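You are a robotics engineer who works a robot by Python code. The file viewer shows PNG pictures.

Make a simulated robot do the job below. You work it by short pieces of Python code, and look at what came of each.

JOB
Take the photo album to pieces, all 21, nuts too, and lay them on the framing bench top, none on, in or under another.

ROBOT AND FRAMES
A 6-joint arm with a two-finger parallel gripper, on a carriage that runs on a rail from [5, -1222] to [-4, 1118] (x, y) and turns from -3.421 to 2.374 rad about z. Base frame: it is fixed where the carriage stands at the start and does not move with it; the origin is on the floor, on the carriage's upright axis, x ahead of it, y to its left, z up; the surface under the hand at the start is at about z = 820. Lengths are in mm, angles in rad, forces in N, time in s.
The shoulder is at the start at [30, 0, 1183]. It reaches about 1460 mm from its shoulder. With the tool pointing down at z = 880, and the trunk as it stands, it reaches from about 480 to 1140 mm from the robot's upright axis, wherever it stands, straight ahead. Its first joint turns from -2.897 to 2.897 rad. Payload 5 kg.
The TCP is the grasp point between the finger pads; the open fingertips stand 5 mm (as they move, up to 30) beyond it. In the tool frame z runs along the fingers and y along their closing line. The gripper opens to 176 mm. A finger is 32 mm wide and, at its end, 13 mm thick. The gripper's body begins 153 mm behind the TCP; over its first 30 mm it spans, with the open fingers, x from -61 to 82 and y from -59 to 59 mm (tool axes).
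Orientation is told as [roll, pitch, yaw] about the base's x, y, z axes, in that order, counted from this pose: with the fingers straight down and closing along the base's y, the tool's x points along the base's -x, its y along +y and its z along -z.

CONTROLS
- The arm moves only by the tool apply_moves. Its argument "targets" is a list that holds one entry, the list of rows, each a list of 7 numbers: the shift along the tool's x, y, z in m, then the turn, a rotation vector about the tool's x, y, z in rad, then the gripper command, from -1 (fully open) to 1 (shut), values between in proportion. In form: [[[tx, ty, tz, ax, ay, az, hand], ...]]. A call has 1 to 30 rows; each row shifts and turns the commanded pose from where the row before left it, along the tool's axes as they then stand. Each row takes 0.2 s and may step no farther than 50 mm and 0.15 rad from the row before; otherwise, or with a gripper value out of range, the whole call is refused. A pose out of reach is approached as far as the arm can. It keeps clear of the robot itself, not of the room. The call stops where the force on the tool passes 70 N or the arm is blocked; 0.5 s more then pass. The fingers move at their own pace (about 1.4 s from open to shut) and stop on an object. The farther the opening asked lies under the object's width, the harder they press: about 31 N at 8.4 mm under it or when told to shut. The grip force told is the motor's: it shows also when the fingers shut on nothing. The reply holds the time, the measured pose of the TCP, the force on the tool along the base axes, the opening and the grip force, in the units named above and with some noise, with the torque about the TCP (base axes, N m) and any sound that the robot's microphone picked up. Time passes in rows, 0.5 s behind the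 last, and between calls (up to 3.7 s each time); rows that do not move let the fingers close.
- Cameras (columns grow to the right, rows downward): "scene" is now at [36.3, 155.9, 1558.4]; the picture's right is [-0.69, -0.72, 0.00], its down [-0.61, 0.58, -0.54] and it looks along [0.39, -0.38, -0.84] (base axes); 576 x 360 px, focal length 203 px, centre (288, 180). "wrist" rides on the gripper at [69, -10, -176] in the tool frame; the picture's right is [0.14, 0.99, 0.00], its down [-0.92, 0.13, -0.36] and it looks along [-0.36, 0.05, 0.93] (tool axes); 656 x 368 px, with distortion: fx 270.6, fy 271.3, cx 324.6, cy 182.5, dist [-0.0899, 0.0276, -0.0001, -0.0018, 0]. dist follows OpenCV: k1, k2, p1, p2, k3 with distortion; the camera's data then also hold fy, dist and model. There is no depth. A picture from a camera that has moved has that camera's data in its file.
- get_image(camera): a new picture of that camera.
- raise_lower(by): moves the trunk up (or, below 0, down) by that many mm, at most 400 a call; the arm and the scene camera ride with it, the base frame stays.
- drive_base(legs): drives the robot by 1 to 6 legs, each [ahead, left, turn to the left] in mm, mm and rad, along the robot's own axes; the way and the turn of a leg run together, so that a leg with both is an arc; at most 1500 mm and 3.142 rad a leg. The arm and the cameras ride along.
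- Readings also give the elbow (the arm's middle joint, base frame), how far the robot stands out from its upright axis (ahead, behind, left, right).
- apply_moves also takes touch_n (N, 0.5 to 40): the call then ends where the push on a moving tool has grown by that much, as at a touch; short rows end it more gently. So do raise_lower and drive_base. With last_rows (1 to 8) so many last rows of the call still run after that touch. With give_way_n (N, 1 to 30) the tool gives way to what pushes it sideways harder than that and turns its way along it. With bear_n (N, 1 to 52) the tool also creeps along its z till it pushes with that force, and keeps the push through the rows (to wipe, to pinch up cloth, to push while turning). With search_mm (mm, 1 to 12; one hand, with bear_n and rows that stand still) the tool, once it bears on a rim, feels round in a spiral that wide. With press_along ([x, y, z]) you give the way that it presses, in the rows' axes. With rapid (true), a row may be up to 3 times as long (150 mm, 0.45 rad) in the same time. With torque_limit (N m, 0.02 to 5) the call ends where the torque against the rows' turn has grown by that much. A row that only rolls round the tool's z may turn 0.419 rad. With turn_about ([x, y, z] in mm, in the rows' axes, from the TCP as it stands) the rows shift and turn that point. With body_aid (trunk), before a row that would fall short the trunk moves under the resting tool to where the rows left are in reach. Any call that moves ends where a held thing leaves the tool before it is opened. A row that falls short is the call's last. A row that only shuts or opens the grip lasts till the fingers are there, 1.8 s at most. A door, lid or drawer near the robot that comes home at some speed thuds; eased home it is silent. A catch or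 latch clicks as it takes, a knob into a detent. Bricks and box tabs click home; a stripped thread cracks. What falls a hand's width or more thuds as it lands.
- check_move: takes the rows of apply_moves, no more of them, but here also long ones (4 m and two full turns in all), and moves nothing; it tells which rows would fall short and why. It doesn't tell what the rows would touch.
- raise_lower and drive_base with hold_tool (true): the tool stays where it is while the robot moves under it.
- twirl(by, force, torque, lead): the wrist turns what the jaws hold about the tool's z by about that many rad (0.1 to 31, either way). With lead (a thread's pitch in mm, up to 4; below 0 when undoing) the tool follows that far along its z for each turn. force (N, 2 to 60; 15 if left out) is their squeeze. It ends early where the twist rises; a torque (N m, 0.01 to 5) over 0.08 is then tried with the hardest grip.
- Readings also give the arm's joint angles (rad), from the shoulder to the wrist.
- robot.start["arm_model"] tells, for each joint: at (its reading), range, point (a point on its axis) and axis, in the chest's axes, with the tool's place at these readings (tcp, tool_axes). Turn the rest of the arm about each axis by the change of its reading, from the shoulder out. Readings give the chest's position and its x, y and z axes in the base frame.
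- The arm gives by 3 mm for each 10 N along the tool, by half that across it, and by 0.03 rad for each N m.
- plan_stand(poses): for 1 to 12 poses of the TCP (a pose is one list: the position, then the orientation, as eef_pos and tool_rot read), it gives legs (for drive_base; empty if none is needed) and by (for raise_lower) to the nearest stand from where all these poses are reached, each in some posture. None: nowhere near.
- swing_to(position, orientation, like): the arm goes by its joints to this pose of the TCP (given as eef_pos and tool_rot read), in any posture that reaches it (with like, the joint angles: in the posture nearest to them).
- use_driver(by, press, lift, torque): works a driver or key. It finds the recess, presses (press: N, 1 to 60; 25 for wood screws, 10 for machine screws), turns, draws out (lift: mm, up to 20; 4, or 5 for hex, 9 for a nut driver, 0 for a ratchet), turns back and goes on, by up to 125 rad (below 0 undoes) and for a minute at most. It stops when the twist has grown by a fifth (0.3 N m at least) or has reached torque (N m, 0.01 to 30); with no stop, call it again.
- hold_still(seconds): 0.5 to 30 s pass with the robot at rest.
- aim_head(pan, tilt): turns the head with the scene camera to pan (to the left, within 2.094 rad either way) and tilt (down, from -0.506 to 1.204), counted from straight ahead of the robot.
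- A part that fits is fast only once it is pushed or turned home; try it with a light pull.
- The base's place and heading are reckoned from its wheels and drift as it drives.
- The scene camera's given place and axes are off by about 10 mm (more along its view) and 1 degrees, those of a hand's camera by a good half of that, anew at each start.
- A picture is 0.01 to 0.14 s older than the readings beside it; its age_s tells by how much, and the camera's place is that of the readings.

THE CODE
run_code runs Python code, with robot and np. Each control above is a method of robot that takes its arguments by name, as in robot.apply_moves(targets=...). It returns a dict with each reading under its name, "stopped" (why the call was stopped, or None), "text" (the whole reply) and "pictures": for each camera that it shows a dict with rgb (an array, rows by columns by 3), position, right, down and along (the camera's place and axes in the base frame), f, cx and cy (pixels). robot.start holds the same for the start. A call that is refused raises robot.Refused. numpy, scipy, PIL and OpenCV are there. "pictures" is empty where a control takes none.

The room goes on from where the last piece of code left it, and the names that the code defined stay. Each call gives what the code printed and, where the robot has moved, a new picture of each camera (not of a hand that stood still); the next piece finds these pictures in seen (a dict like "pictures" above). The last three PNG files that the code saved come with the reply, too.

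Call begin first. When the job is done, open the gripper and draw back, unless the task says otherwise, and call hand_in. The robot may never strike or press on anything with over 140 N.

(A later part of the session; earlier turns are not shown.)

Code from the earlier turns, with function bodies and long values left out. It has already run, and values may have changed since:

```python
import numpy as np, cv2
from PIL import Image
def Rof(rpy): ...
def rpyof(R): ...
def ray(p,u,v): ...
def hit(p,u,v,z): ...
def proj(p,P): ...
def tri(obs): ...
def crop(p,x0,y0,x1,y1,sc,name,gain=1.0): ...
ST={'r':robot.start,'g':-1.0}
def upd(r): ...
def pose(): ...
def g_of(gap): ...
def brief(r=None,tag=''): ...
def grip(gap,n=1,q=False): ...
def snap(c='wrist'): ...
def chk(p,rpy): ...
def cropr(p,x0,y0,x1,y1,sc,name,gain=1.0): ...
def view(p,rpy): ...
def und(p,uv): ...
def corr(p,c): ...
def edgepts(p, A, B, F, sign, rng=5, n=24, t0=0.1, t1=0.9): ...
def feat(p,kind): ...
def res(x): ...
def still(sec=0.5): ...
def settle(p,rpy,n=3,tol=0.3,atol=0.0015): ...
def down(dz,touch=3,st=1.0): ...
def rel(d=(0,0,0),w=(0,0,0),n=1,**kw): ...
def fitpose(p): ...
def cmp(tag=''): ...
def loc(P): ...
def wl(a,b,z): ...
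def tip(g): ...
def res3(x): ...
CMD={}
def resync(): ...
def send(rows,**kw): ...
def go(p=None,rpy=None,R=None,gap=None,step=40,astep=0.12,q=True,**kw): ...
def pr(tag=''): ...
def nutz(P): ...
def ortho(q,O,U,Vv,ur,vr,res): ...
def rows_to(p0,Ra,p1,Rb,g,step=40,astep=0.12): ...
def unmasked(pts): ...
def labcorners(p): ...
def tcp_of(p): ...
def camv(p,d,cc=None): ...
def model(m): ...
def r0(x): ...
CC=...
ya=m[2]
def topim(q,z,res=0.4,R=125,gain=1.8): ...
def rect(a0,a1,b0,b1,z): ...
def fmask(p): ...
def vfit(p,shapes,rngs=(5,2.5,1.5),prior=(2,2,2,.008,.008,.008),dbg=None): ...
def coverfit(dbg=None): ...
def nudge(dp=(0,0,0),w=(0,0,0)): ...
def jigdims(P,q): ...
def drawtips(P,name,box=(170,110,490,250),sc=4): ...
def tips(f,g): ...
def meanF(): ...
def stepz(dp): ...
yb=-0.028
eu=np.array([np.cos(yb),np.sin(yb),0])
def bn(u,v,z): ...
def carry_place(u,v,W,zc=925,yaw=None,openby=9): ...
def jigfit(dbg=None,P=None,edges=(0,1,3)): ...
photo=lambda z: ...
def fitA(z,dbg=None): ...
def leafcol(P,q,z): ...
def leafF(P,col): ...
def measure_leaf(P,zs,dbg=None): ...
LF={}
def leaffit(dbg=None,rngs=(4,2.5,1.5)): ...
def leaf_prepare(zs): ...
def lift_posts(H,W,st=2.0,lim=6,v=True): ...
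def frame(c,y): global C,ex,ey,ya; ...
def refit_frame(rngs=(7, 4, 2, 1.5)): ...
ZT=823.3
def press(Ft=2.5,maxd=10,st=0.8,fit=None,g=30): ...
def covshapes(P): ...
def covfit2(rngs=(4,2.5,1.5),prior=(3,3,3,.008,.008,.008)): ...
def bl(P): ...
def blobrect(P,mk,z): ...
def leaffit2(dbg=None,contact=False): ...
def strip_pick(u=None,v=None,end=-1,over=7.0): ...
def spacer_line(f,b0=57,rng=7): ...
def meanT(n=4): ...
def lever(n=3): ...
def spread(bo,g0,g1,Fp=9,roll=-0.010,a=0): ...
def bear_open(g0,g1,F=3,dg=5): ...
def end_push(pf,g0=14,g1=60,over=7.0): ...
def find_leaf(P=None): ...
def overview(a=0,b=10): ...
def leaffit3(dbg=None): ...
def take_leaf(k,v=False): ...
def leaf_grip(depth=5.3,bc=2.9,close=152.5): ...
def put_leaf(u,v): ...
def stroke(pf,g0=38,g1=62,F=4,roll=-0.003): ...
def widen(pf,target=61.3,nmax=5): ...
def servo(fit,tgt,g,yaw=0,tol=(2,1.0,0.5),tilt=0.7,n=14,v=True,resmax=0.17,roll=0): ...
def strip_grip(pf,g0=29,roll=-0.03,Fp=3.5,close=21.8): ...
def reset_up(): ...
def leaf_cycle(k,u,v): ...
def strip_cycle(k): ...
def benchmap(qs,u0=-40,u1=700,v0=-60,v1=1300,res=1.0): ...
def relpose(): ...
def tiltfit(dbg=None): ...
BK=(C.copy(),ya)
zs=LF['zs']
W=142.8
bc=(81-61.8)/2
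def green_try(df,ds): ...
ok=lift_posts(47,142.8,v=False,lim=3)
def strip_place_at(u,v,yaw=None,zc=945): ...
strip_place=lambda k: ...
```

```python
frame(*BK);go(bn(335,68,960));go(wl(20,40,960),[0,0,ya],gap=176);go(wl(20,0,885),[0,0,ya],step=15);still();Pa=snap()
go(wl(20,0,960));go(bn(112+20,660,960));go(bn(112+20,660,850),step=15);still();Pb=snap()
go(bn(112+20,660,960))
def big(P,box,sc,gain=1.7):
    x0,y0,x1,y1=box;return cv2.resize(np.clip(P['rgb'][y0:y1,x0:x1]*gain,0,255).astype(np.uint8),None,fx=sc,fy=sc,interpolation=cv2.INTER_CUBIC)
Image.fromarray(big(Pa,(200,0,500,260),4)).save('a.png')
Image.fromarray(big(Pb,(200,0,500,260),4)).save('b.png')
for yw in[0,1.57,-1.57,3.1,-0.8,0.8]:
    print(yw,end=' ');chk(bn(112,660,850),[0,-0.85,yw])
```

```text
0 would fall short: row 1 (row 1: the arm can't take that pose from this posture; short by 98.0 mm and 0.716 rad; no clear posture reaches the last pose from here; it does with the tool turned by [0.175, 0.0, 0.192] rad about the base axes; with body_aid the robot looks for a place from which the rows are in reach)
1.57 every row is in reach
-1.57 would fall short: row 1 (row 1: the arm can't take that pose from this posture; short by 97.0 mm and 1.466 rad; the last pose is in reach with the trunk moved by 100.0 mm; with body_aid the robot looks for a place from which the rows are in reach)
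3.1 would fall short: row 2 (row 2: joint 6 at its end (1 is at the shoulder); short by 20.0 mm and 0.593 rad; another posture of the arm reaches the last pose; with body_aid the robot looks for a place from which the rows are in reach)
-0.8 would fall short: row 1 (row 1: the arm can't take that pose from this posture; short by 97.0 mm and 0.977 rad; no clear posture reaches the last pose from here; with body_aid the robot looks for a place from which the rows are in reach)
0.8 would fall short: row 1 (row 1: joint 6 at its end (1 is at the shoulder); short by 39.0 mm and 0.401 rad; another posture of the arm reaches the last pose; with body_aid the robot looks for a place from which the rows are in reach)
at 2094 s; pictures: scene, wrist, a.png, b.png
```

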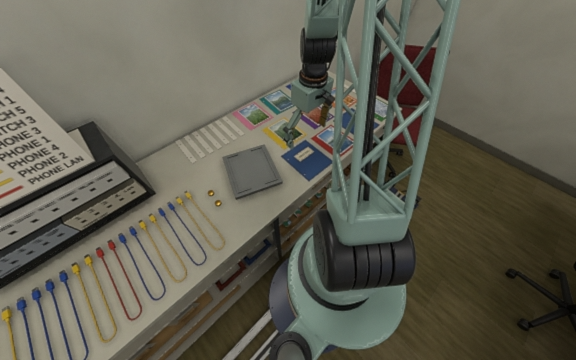

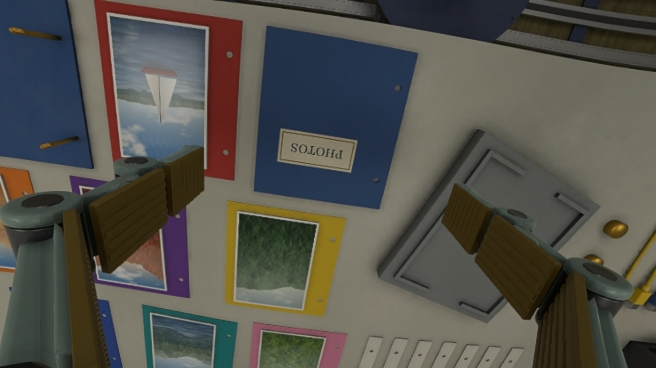

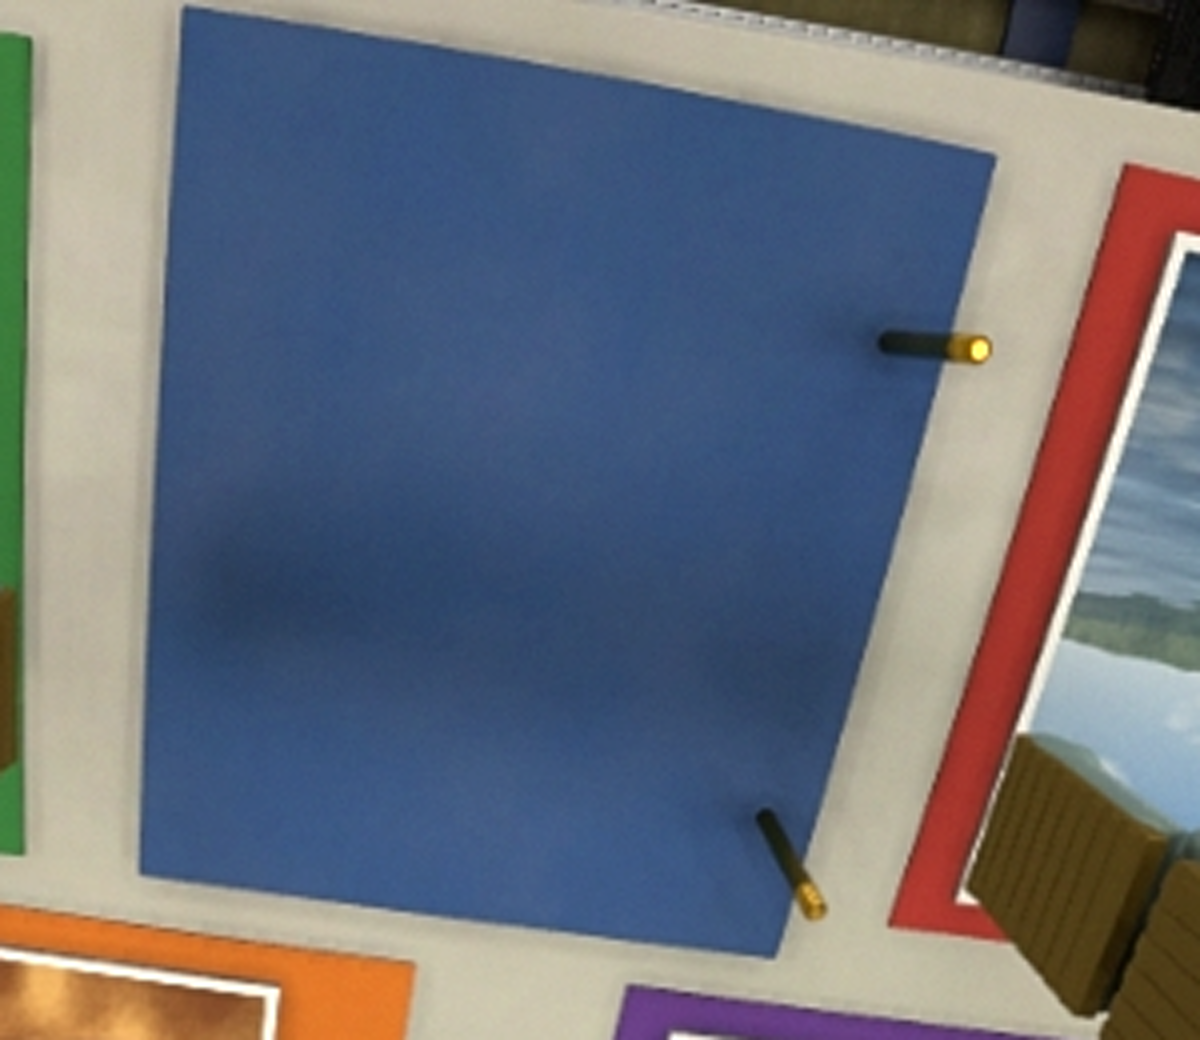

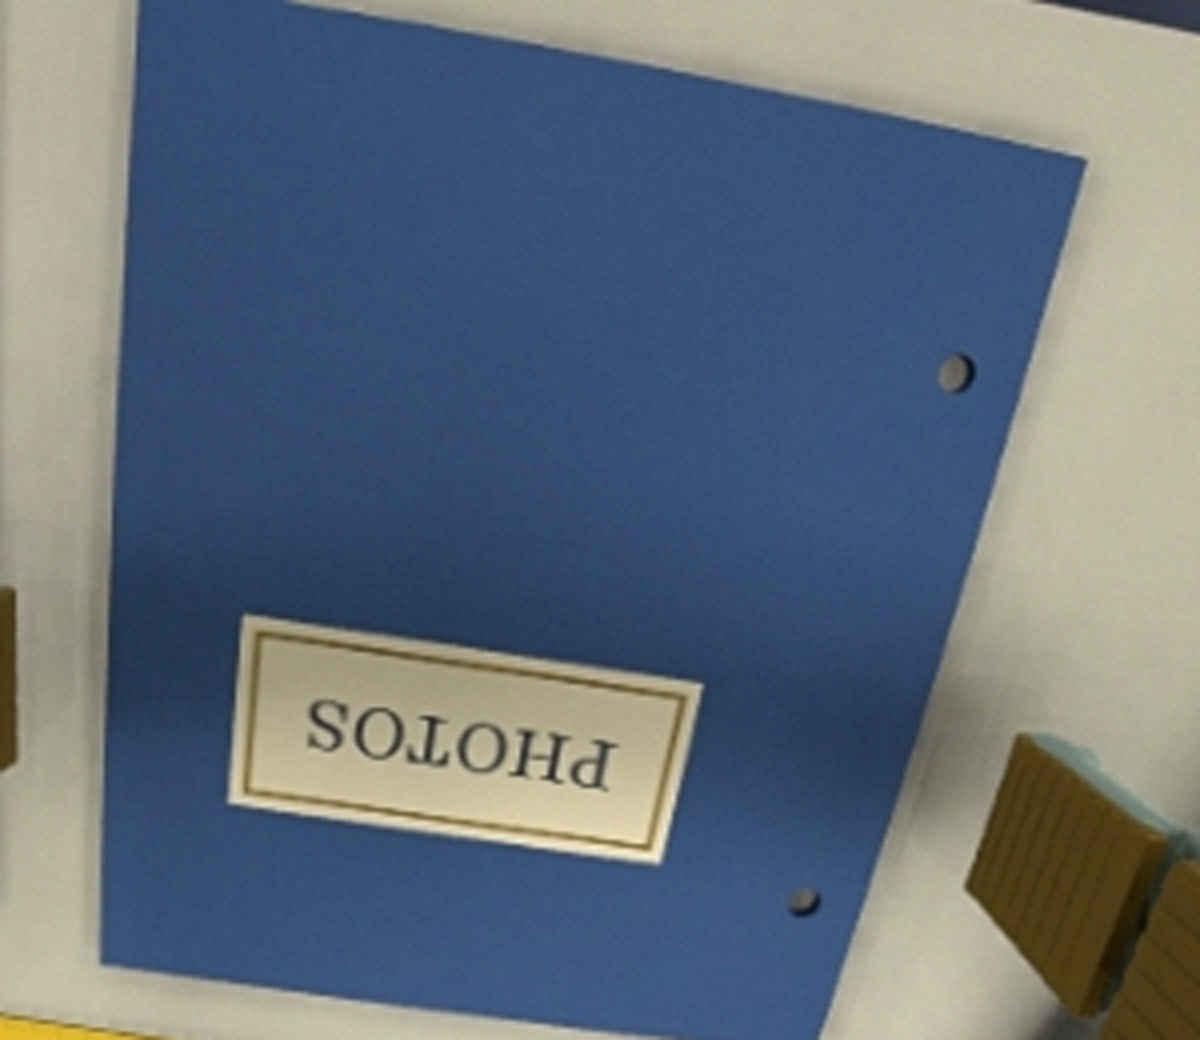

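```python
im=Pa['rgb'][0:260,200:500].astype(float);g=cv2.GaussianBlur(im.mean(2),(0,0),0.7);g=np.clip((g-np.median(g[60:200,60:180]))*14+128,0,255).astype(np.uint8)
Image.fromarray(cv2.resize(g,None,fx=3,fy=3,interpolation=cv2.INTER_CUBIC)).save('b.png')
go(bn(125,660,980),[0,0,1.55]);go(bn(125,655,900),[0,-0.85,1.55]);r=go(bn(125,655,865),[0,-0.85,1.55],step=8);still();Pc=snap();pr()
go(bn(125,655,900));go(bn(125,660,980),[0,0,1.55])
cropr(Pc,130,0,540,170,3.3,'a.png',1.7)
```

```text
[429.4, -563.3, 864.5] [0.0, -0.851, 1.546] F [0.4, 0.4, -0.3] T [-0.01, -0.03, 0.01] gap 175.7 0.1 err [ 1.   0.4 -0.5] []
at 2104 s; pictures: scene, wrist, b.png, a.png
```

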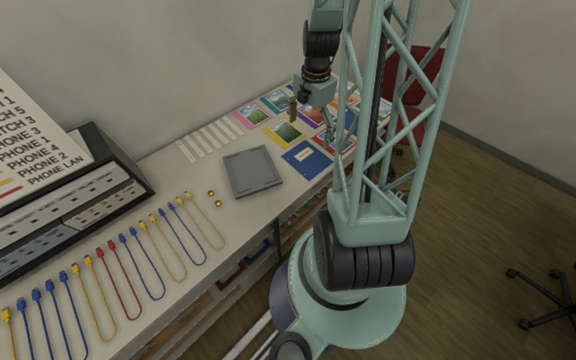

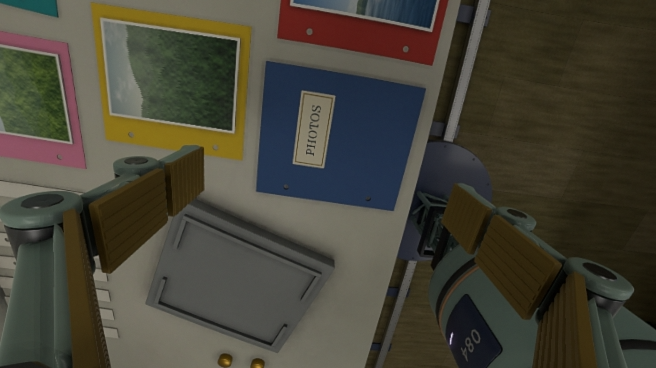

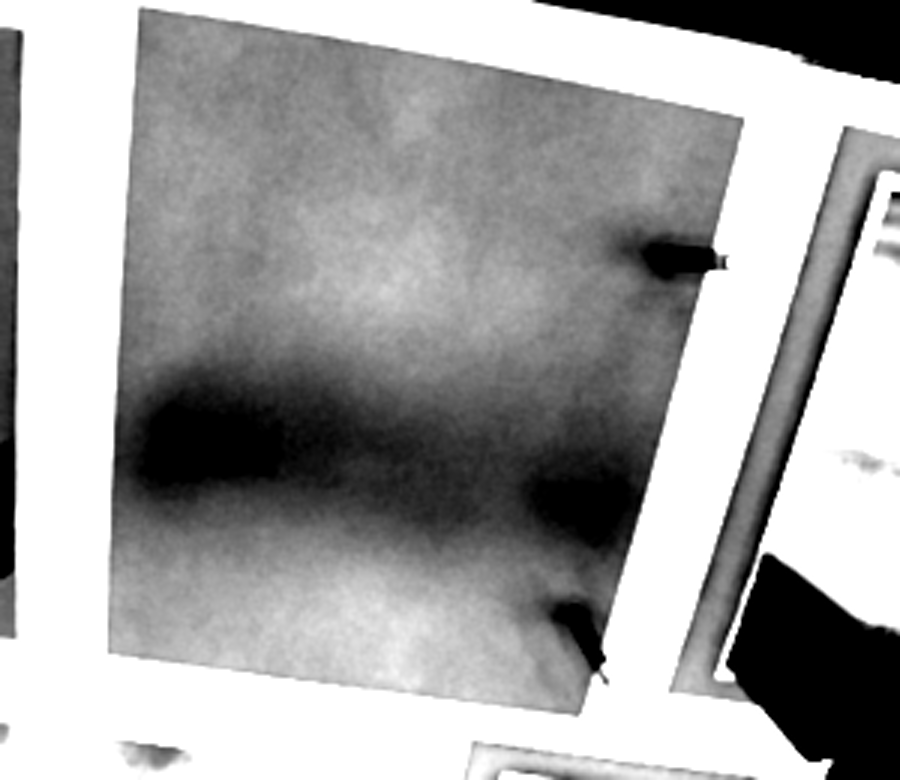

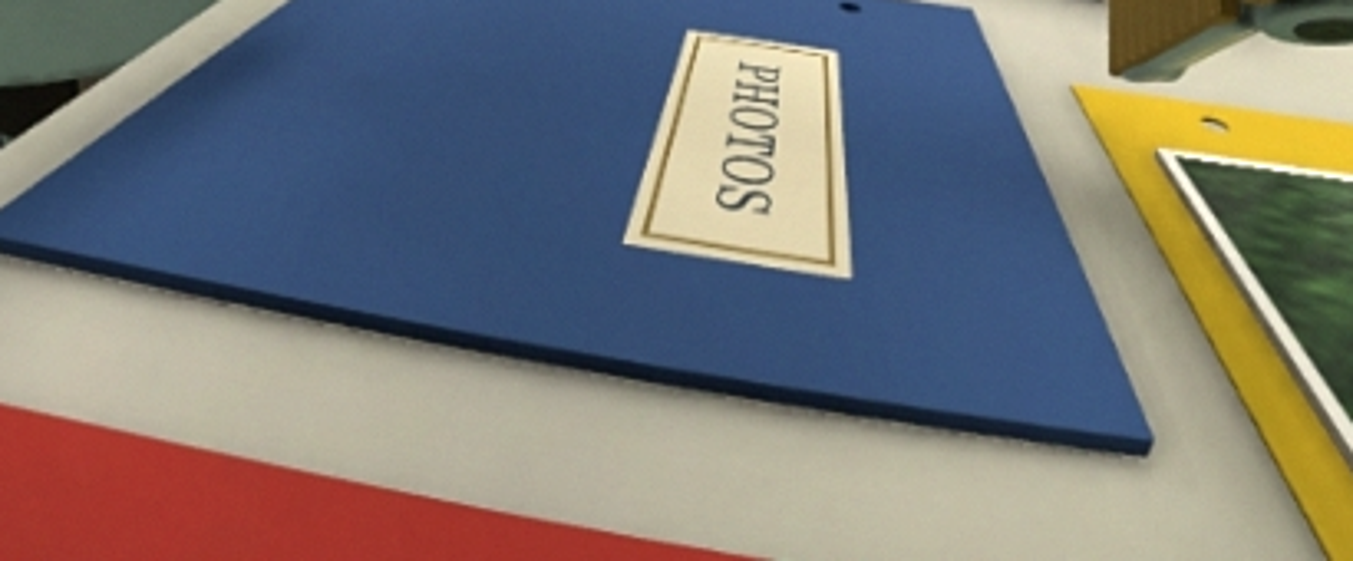

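```python
import inspect
r=robot.hold_still(seconds=0.5)
print(r['text'])
from PIL import Image
s=robot.get_image(camera='scene'); w=robot.get_image(camera='wrist')
Image.fromarray(s['pictures']['scene']['rgb']).resize((1152,720)).save('s.png')
Image.fromarray(w['pictures']['wrist']['rgb']).resize((1312,736)).save('w.png')
```

```text
t: 2104.4
eef_pos: [427.4, -559.3, 980.0]
tool_rot: [0.0, 0.001, 1.552]
force: [-0.3, 0.7, 0.2]
mean force: [-0.22, -0.3, 0.18]
wrist_torque: [0.02, 0.0, 0.0]
finger_gap: 175.7
finger_force: 0.1
joint angles: [0.677, 0.45, 0.0, 2.388, 0.002, 0.302, -2.225]
elbow: [282.5, -445.5, 1749.9]
trunk travel left (down, up): [-150.0, 200.0]
robot x, y, heading: [2.9, -244.9, 0.01]
stands out: [545.0, 247.0, 1591.0, 1209.0]
chest position: [2.3, -242.6, 1182.5]
chest axes: [[1.0, 0.0044, 0.0], [-0.0044, 1.0, 0.0], [0.0, 0.0, 1.0]]
head pan, tilt: [-0.764, 0.995]
at 2104 s; pictures: scene, wrist, s.png, w.png
```

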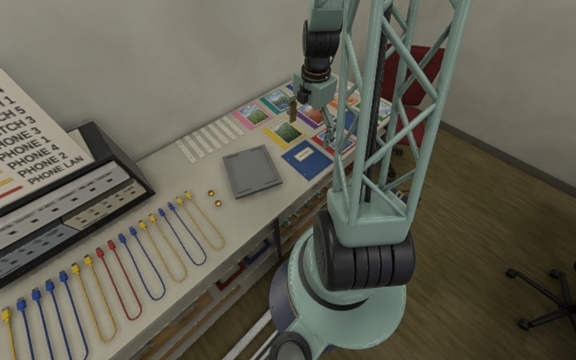

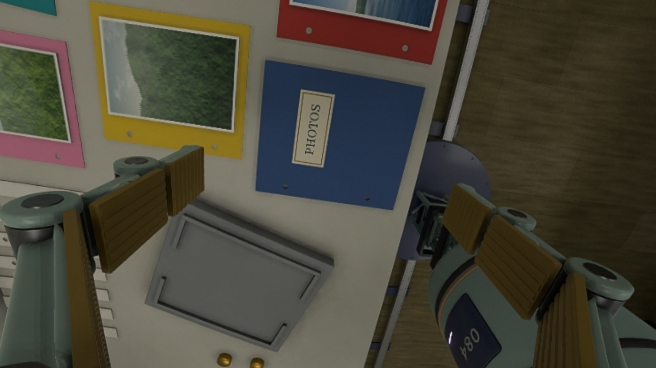

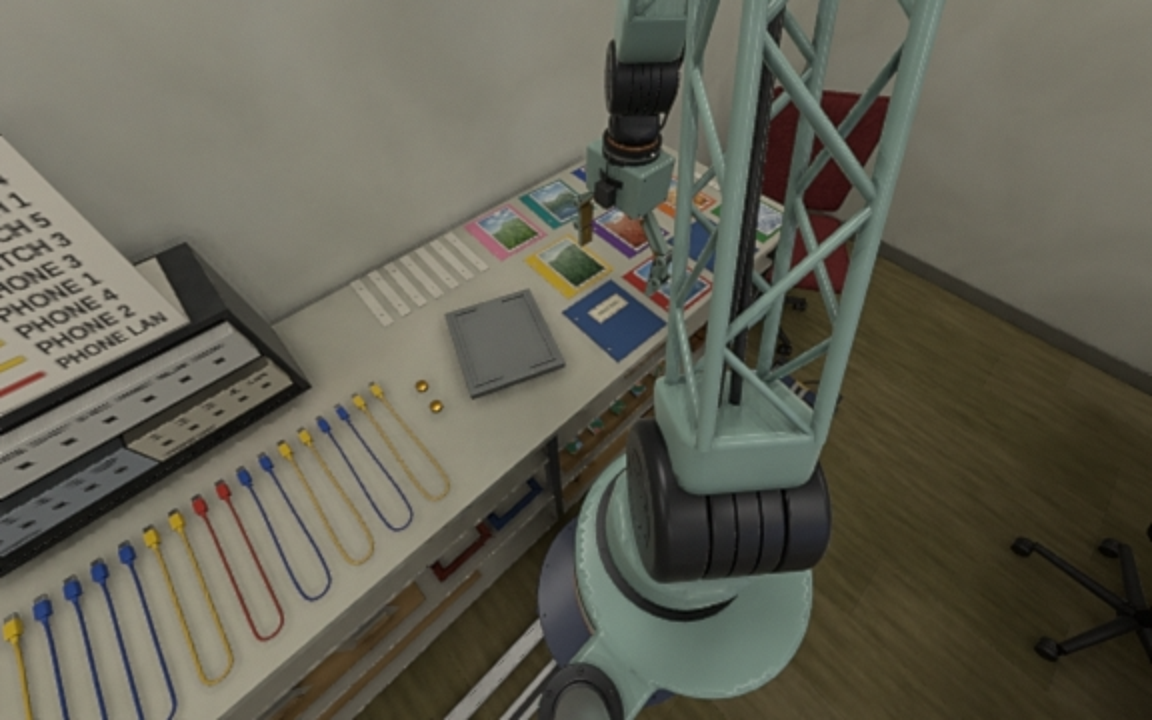

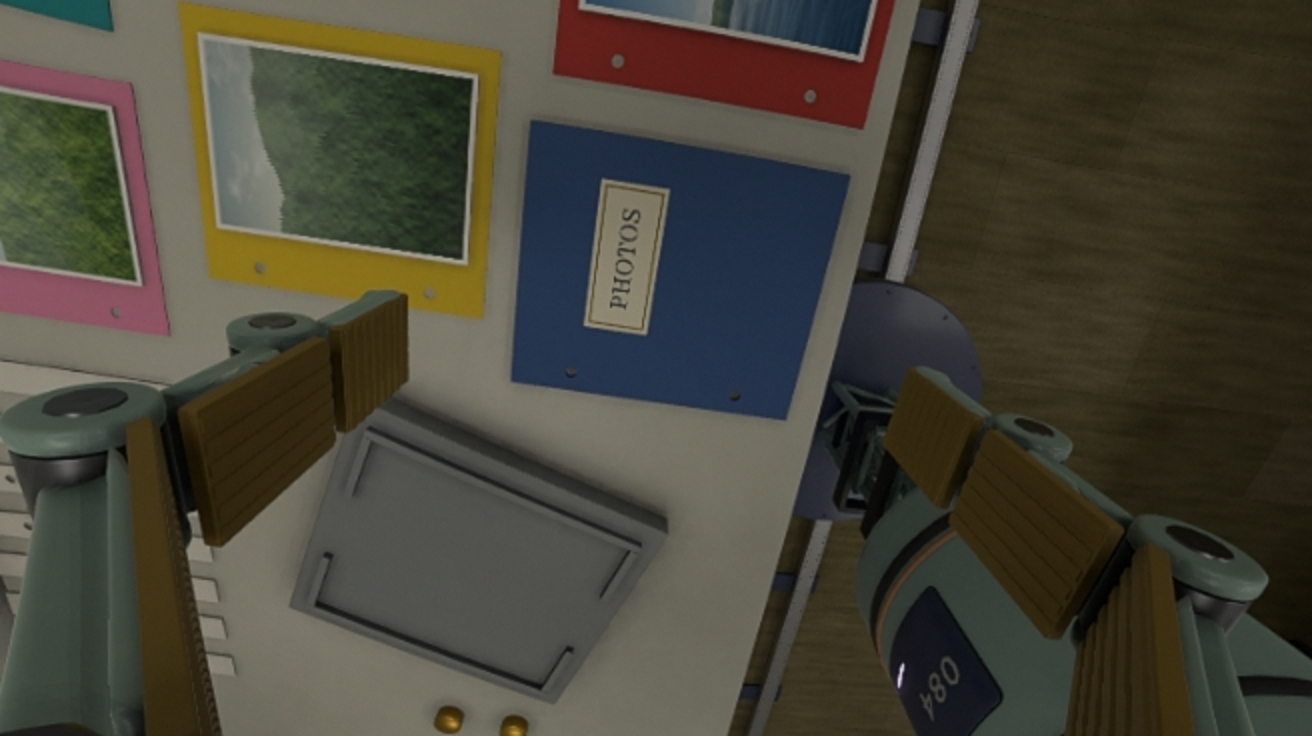

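```python
print(CMD, ST['g'])
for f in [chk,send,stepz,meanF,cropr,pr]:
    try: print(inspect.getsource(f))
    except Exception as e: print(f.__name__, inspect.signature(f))
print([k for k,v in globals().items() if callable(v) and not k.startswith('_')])
print(chk(bn(400,900,1080),[0,0,yb]))
```

```text
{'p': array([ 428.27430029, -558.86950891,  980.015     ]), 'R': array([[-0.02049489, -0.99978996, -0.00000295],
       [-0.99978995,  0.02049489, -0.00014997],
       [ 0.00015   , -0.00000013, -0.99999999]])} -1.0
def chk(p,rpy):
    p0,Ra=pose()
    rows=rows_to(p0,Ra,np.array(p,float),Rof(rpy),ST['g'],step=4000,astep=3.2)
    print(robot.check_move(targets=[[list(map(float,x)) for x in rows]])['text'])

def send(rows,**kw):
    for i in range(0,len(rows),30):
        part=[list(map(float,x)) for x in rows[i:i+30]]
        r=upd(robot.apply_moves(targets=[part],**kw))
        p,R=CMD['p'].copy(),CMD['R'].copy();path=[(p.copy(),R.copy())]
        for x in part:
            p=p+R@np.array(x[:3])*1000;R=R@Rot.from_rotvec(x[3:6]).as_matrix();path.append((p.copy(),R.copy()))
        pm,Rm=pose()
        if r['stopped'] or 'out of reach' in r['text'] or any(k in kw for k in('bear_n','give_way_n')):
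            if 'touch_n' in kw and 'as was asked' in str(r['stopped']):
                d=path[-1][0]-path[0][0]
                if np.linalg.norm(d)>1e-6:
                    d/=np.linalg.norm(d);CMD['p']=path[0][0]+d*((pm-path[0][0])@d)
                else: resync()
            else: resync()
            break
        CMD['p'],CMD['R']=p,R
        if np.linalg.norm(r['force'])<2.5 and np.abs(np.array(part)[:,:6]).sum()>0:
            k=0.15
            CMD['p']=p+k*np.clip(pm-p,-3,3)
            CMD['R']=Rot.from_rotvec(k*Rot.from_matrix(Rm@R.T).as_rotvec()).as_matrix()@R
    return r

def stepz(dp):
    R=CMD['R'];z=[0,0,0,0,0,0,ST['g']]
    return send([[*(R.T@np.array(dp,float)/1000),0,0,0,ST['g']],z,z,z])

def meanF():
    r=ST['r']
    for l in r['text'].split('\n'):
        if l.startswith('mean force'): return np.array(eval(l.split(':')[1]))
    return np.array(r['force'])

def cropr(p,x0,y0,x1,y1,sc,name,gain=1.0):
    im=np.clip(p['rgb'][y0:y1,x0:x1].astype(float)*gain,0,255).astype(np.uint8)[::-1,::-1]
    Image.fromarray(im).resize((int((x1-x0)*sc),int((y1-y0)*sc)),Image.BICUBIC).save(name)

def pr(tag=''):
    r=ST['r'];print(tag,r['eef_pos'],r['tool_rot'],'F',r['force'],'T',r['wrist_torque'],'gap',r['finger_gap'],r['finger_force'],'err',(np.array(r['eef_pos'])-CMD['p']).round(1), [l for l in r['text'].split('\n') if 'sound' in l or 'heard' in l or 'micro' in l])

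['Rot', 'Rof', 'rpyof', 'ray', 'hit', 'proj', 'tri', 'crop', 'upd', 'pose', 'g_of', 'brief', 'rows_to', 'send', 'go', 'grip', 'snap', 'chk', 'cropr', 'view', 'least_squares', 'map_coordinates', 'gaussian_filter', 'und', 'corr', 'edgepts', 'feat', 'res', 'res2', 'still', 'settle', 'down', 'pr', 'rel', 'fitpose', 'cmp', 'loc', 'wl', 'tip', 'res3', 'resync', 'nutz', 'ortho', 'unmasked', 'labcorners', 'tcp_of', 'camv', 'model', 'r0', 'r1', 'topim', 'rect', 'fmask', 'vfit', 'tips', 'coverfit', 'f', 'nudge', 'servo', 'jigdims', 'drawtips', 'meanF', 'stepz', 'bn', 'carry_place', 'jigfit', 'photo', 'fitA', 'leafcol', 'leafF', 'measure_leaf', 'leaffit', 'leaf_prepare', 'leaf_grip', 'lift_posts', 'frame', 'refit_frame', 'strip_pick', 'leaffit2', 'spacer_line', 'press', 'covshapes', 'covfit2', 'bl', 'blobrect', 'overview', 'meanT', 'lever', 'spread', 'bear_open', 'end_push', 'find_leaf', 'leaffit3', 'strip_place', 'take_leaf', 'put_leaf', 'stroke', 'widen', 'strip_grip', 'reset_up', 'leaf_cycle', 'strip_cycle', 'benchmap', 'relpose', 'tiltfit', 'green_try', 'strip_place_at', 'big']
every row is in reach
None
at 2104 s; pictures: scene, wrist
```

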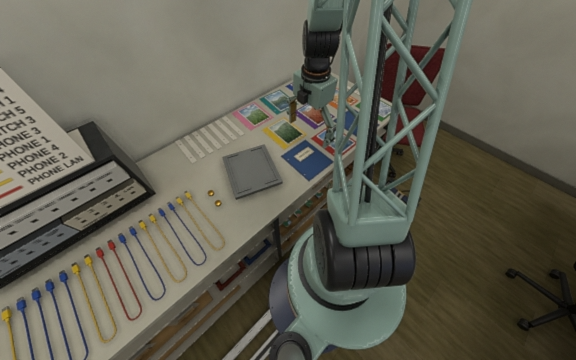

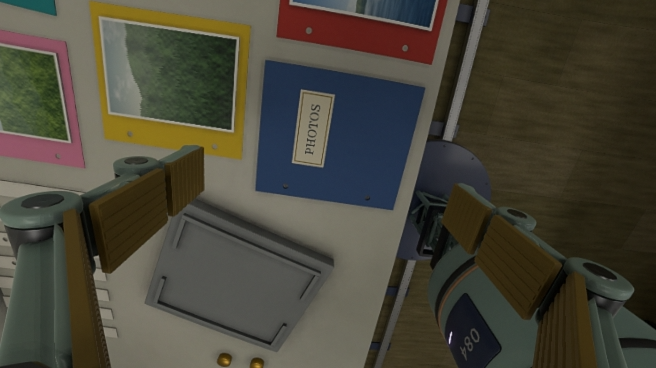

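```python
r=go(bn(250,760,1040),[0,0,0.8],step=30,astep=0.08);pr()
r=go(bn(430,920,1040),[0,0,yb],step=30,astep=0.08);still();pr()
P1=snap();Q1=corr(P1,CC)
crop(P1,0,0,656,368,2,'w.png',1.4)
Image.fromarray(benchmap([Q1],300,720,700,1200,0.6)).save('m.png')
print(ST['r']['text'])
```

```text
[555.6, -462.0, 1039.7] [0.001, 0.002, 0.794] F [0.5, 0.1, -0.2] T [0.03, -0.01, 0.01] gap 175.7 0.0 err [-0.5  0.3 -0.3] []
 [740.1, -307.7, 1043.0] [0.002, -0.001, -0.027] F [-0.4, 0.4, -0.1] T [0.02, -0.01, 0.01] gap 175.7 0.0 err [-0.4 -0.3  2.6] []
t: 2110.1
eef_pos: [740.1, -307.7, 1043.0]
tool_rot: [0.002, -0.001, -0.027]
force: [-0.4, 0.4, -0.1]
mean force: [0.07, 0.21, 0.3]
wrist_torque: [0.02, -0.01, 0.01]
finger_gap: 175.7
finger_force: 0.0
joint angles: [0.096, 0.555, 0.0, 1.902, 0.0, 0.686, -0.065]
elbow: [410.0, -277.4, 1712.0]
trunk travel left (down, up): [-150.0, 200.0]
robot x, y, heading: [3.0, -244.9, 0.01]
stands out: [801.0, 247.0, 1591.0, 1209.0]
chest position: [2.4, -242.6, 1182.5]
chest axes: [[1.0, 0.0045, 0.0], [-0.0045, 1.0, 0.0], [0.0, 0.0, 1.0]]
head pan, tilt: [-0.764, 0.995]
at 2110 s; pictures: scene, wrist, w.png, m.png
```

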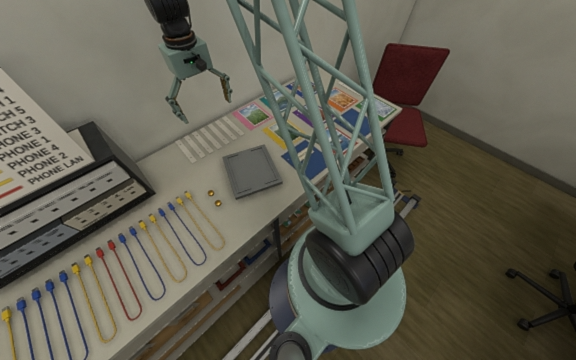

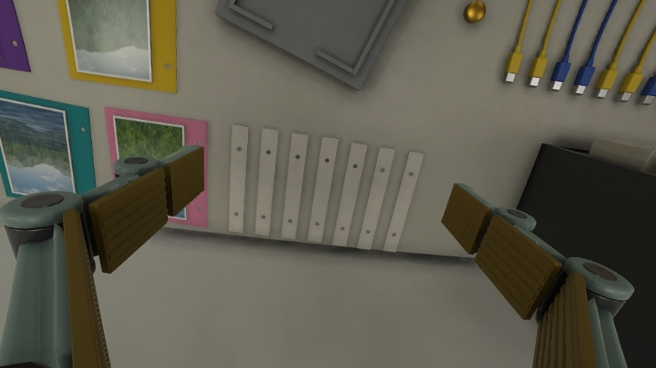

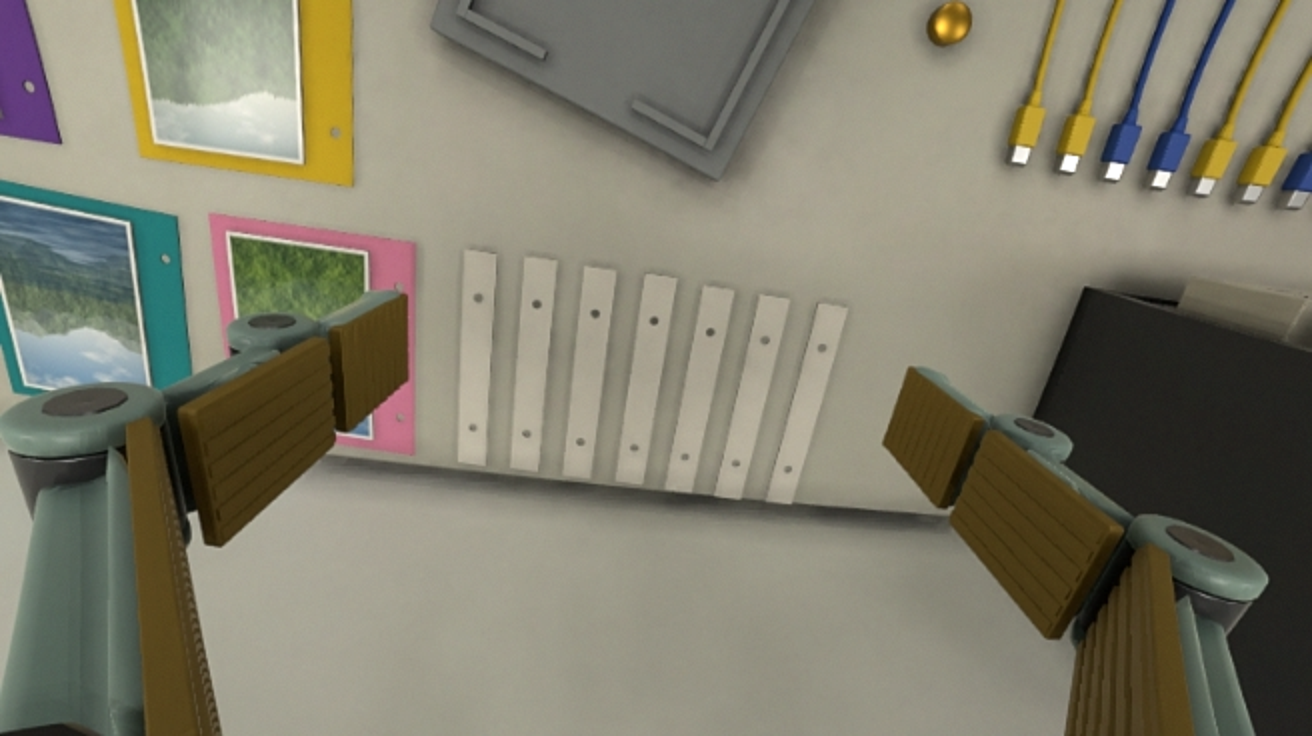

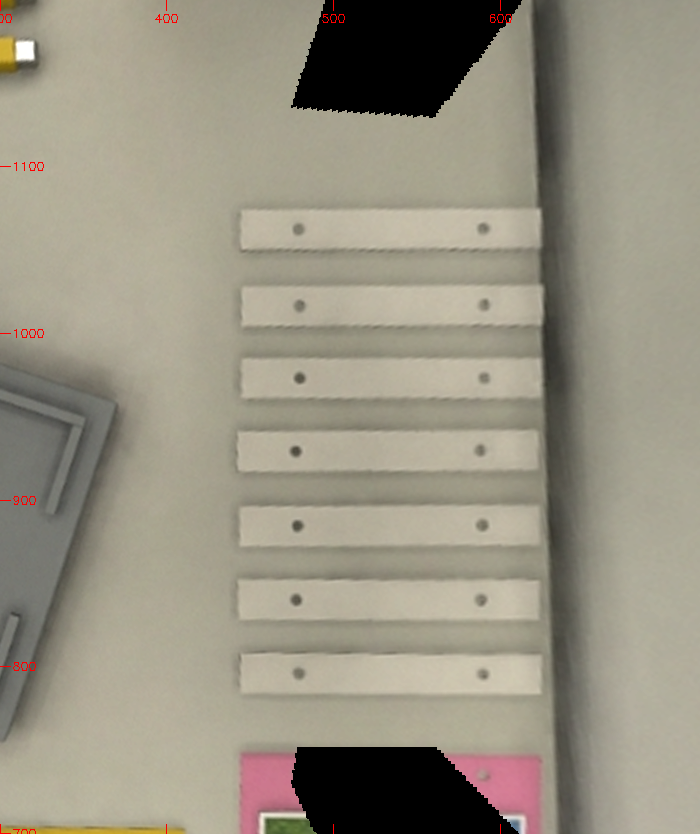

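```python
VS=[796.2,840,884.7,929.7,973,1016.7,1062.6]
def shift_strip(k,du=-25):
    v=VS[k]-1.9
    r=go(bn(530,v,900),[0,0,yb],gap=32,step=25)
    if r['stopped']: return False
    grip(32,q=True)
    r=go(bn(530,v,860),[0,0,yb],step=12);still();pr('over')
    if r['stopped']: return False
    r=down(16,2.5,1.0);pr('down')
    if not r['stopped'] or 'as was asked' not in r['stopped'] or r['eef_pos'][2]>851.2: return False
    grip(21.8,q=True);pr('closed')
    r=ST['r']
    if not(r['finger_gap']>23 and r['finger_force']>3): return False
    for i in range(2): stepz([0,0,2.5])
    pr('lifted')
    r=ST['r']
    if not(r['finger_gap']>23 and r['finger_force']>3): return False
    r=go(CMD['p']+du*eu,step=4);still();pr('moved')
    r=down(12,2.5,1.0);pr('down')
    grip(31,q=True);stepz([0,0,4]);rel([0,0,10],n=2);p=CMD['p'].copy();p[2]=900;go(p,step=15)
    return True
r=go(bn(530,VS[6]-1.9,960),[0,0,yb],gap=32,step=25);grip(32)
print(shift_strip(6))
crop(snap(),150,80,500,368,3,'w.png',1.4)
```

```text
t 2112.5 pos [844.4, -169.0, 959.8] rot [0.003, 0.006, -0.032] F [-0.3, -0.7, 0.4] T [-0.02, -0.07, 0.0] gap 31.5 ff 0.1 stop None
    | mean force: [0.0, 0.01, -0.16]
    | joints allow a turn about the tool's z of: [2.793, -3.142]
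over [843.9, -170.4, 859.7] [0.0, 0.001, -0.031] F [0.1, 0.6, 0.8] T [0.02, -0.02, -0.01] gap 31.5 0.1 err [-0.5 -0.7 -0.3] []
down [843.4, -169.1, 848.6] [0.0, 0.001, -0.031] F [-0.5, -0.4, 0.8] T [0.01, -0.01, 0.01] gap 31.5 0.1 err [-1.   0.6 -0. ] []
closed [844.2, -170.9, 849.6] [0.0, 0.001, -0.031] F [-1.1, -0.3, 3.9] T [-0.01, 0.06, -0.02] gap 21.2 0.1 err [-0.2 -1.2  1. ] []
False
at 2119 s; pictures: scene, wrist, w.png
```

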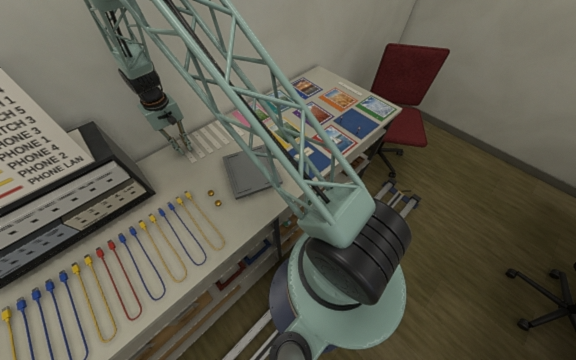

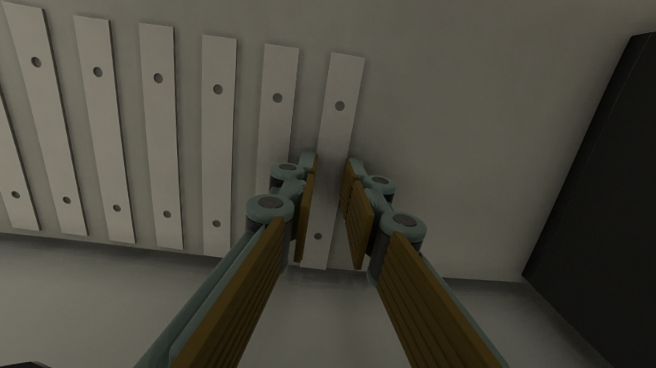

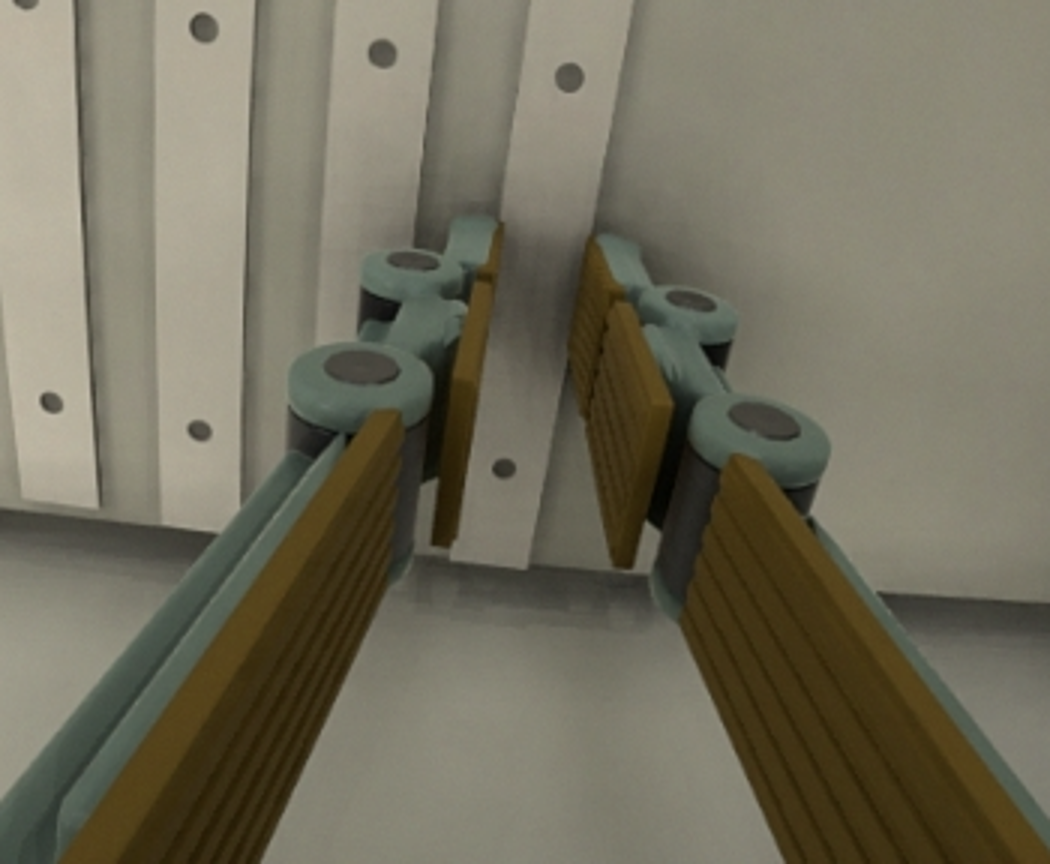

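```python
for i in range(5):
    r=stepz(-5*eu);print(r['eef_pos'],meanF().round(1),r['finger_gap'])
crop(snap(),150,0,500,368,3,'w.png',1.4)
```

```text
[839.1, -172.2, 849.8] [0.2 0.  0.5] 21.5
[832.6, -170.1, 850.9] [ 0.5 -0.2  2.3] 21.2
[827.5, -170.6, 850.1] [ 0.2 -0.4  2.8] 21.2
[824.7, -170.9, 850.3] [0.9 0.1 4.2] 21.2
[818.2, -171.6, 850.0] [ 0.7 -0.4  2.9] 21.2
at 2124 s; pictures: scene, wrist, w.png
```

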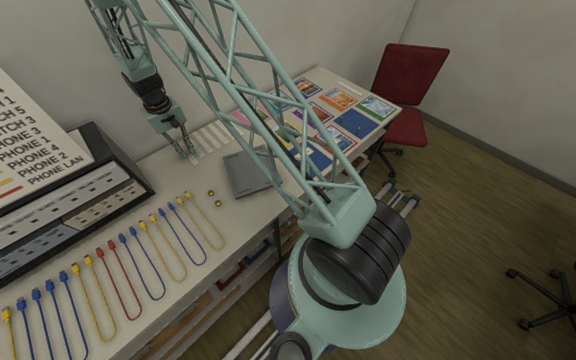

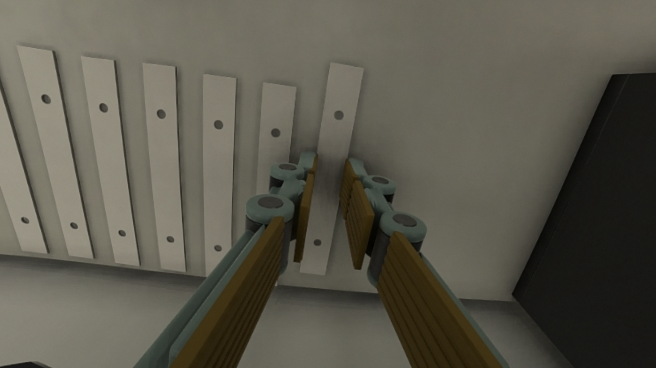

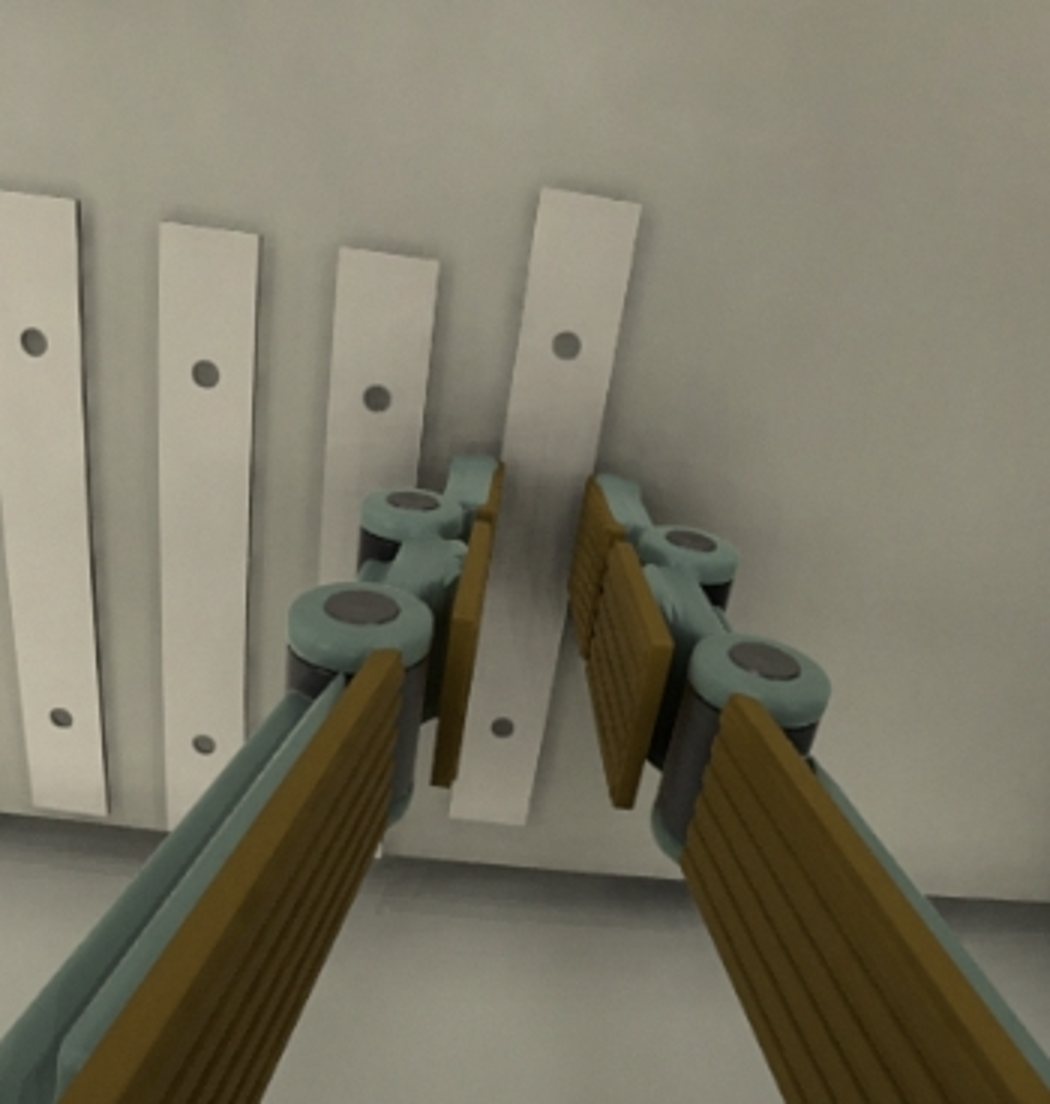

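```python
stepz([0,0,5]);rel([0,0,20],n=2)
def drag_strip(k,du=-20):
    v=VS[k]-1.9
    r=go(bn(530,v,875),[0,0,yb],gap=12,step=15);grip(12,q=True)
    r=go(bn(530,v,857),[0,0,yb],step=8);still()
    if r['stopped']: return False
    ok=press(4,maxd=12);print(k,'pressed',ST['r']['eef_pos'],meanF())
    if not ok: return False
    for i in range(4):
        r=stepz(du/4*eu)
    print('  ',r['eef_pos'],meanF().round(1))
    stepz([0,0,5]);rel([0,0,20],n=2);return True
for k in [5,4]:
    if not drag_strip(k): break
crop(snap(),100,0,500,368,3,'w.png',1.4)
```

```text
5 pressed [845.1, -214.7, 849.9] [-0.68 -0.33  4.39]
   [824.2, -215.7, 850.5] [ 1.5 -0.5  4.9]
4 pressed [842.3, -259.2, 850.1] [-0.16  0.05  5.  ]
   [822.6, -257.6, 849.0] [ 1.6 -0.3  5.2]
at 2163 s; pictures: scene, wrist, w.png
```

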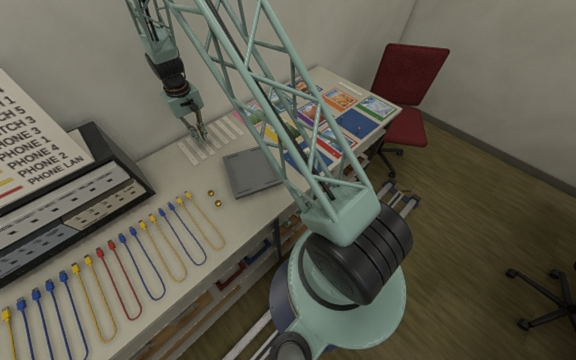

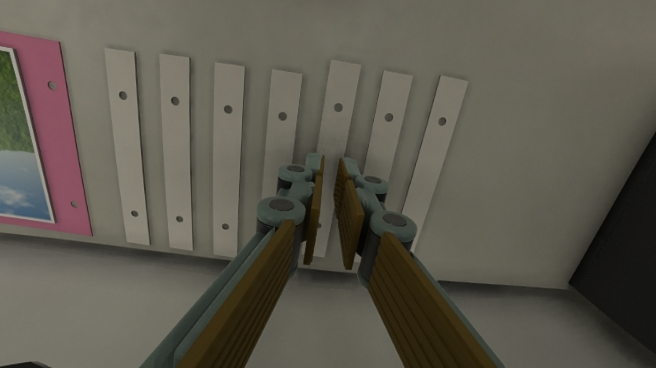

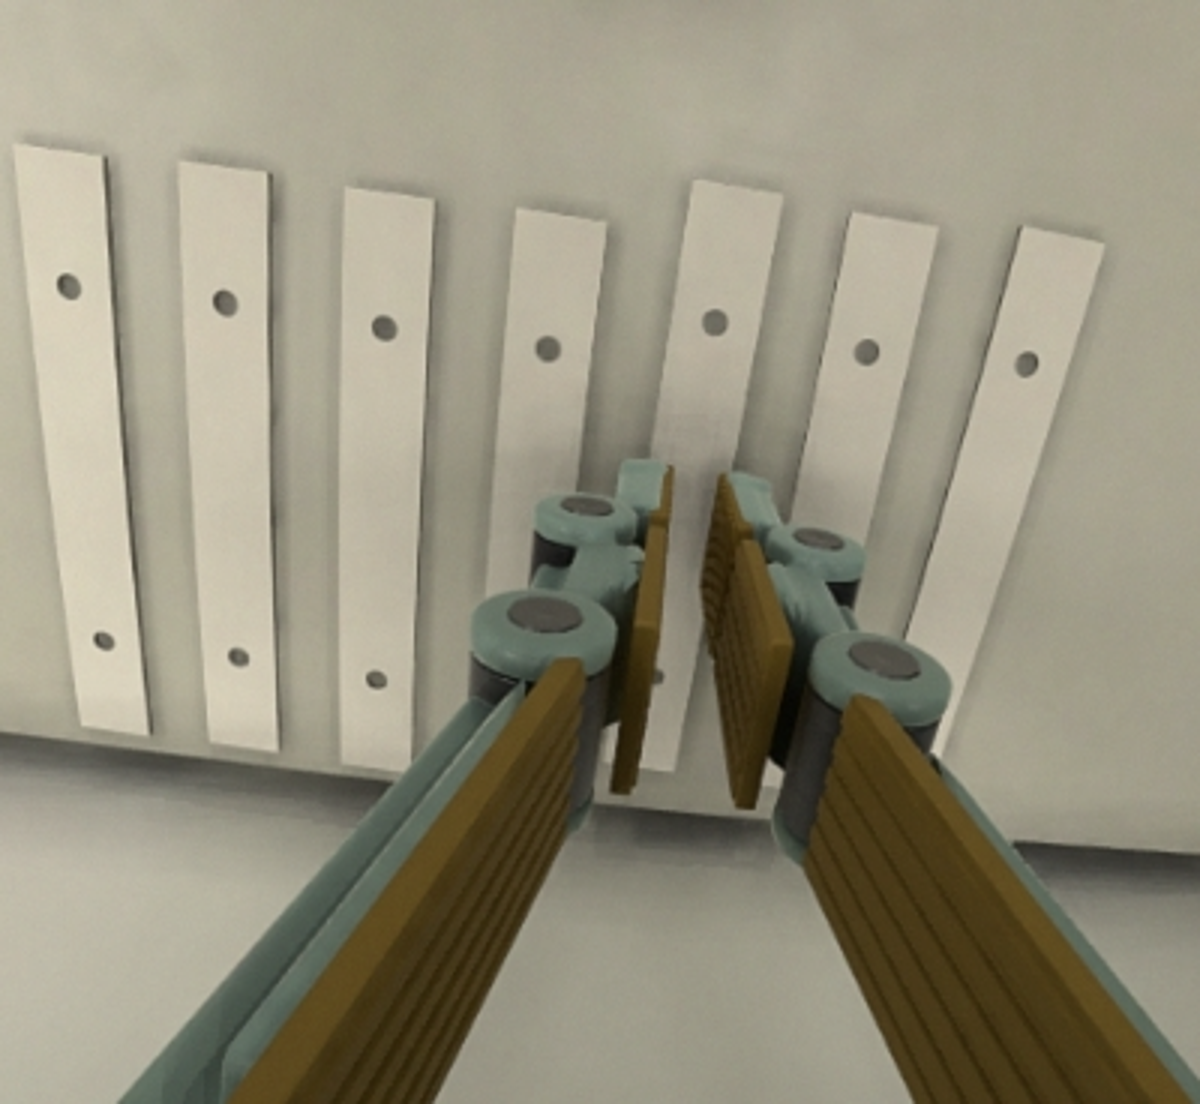

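```python
for k in [3,2,1,0]:
    if not drag_strip(k): break
p=CMD['p'].copy();p[2]=960;go(p,step=20)
r=go(bn(430,880,1020),[0,0,yb],gap=176,step=25);grip(176,q=True);still()
P1=snap();Q1=corr(P1,CC)
crop(P1,0,0,656,368,2,'w.png',1.4)
Image.fromarray(benchmap([Q1],300,720,650,1150,0.6)).save('m.png')
```

```text
3 pressed [840.8, -302.1, 848.5] [-0.28  0.33  4.12]
   [821.2, -300.5, 848.9] [ 1.4 -0.8  4. ]
2 pressed [841.3, -347.3, 849.7] [-0.17  0.04  5.3 ]
   [821.1, -346.4, 849.2] [1.4 0.2 5. ]
1 pressed [837.6, -393.1, 849.9] [-1.16 -0.86  5.17]
   [817.4, -390.5, 849.3] [0.4 0.1 2.8]
0 pressed [836.9, -436.4, 850.8] [-0.28 -0.24  5.24]
   [817.1, -436.2, 849.3] [1.5 0.  6.4]
at 2239 s; pictures: scene, wrist, w.png, m.png
```

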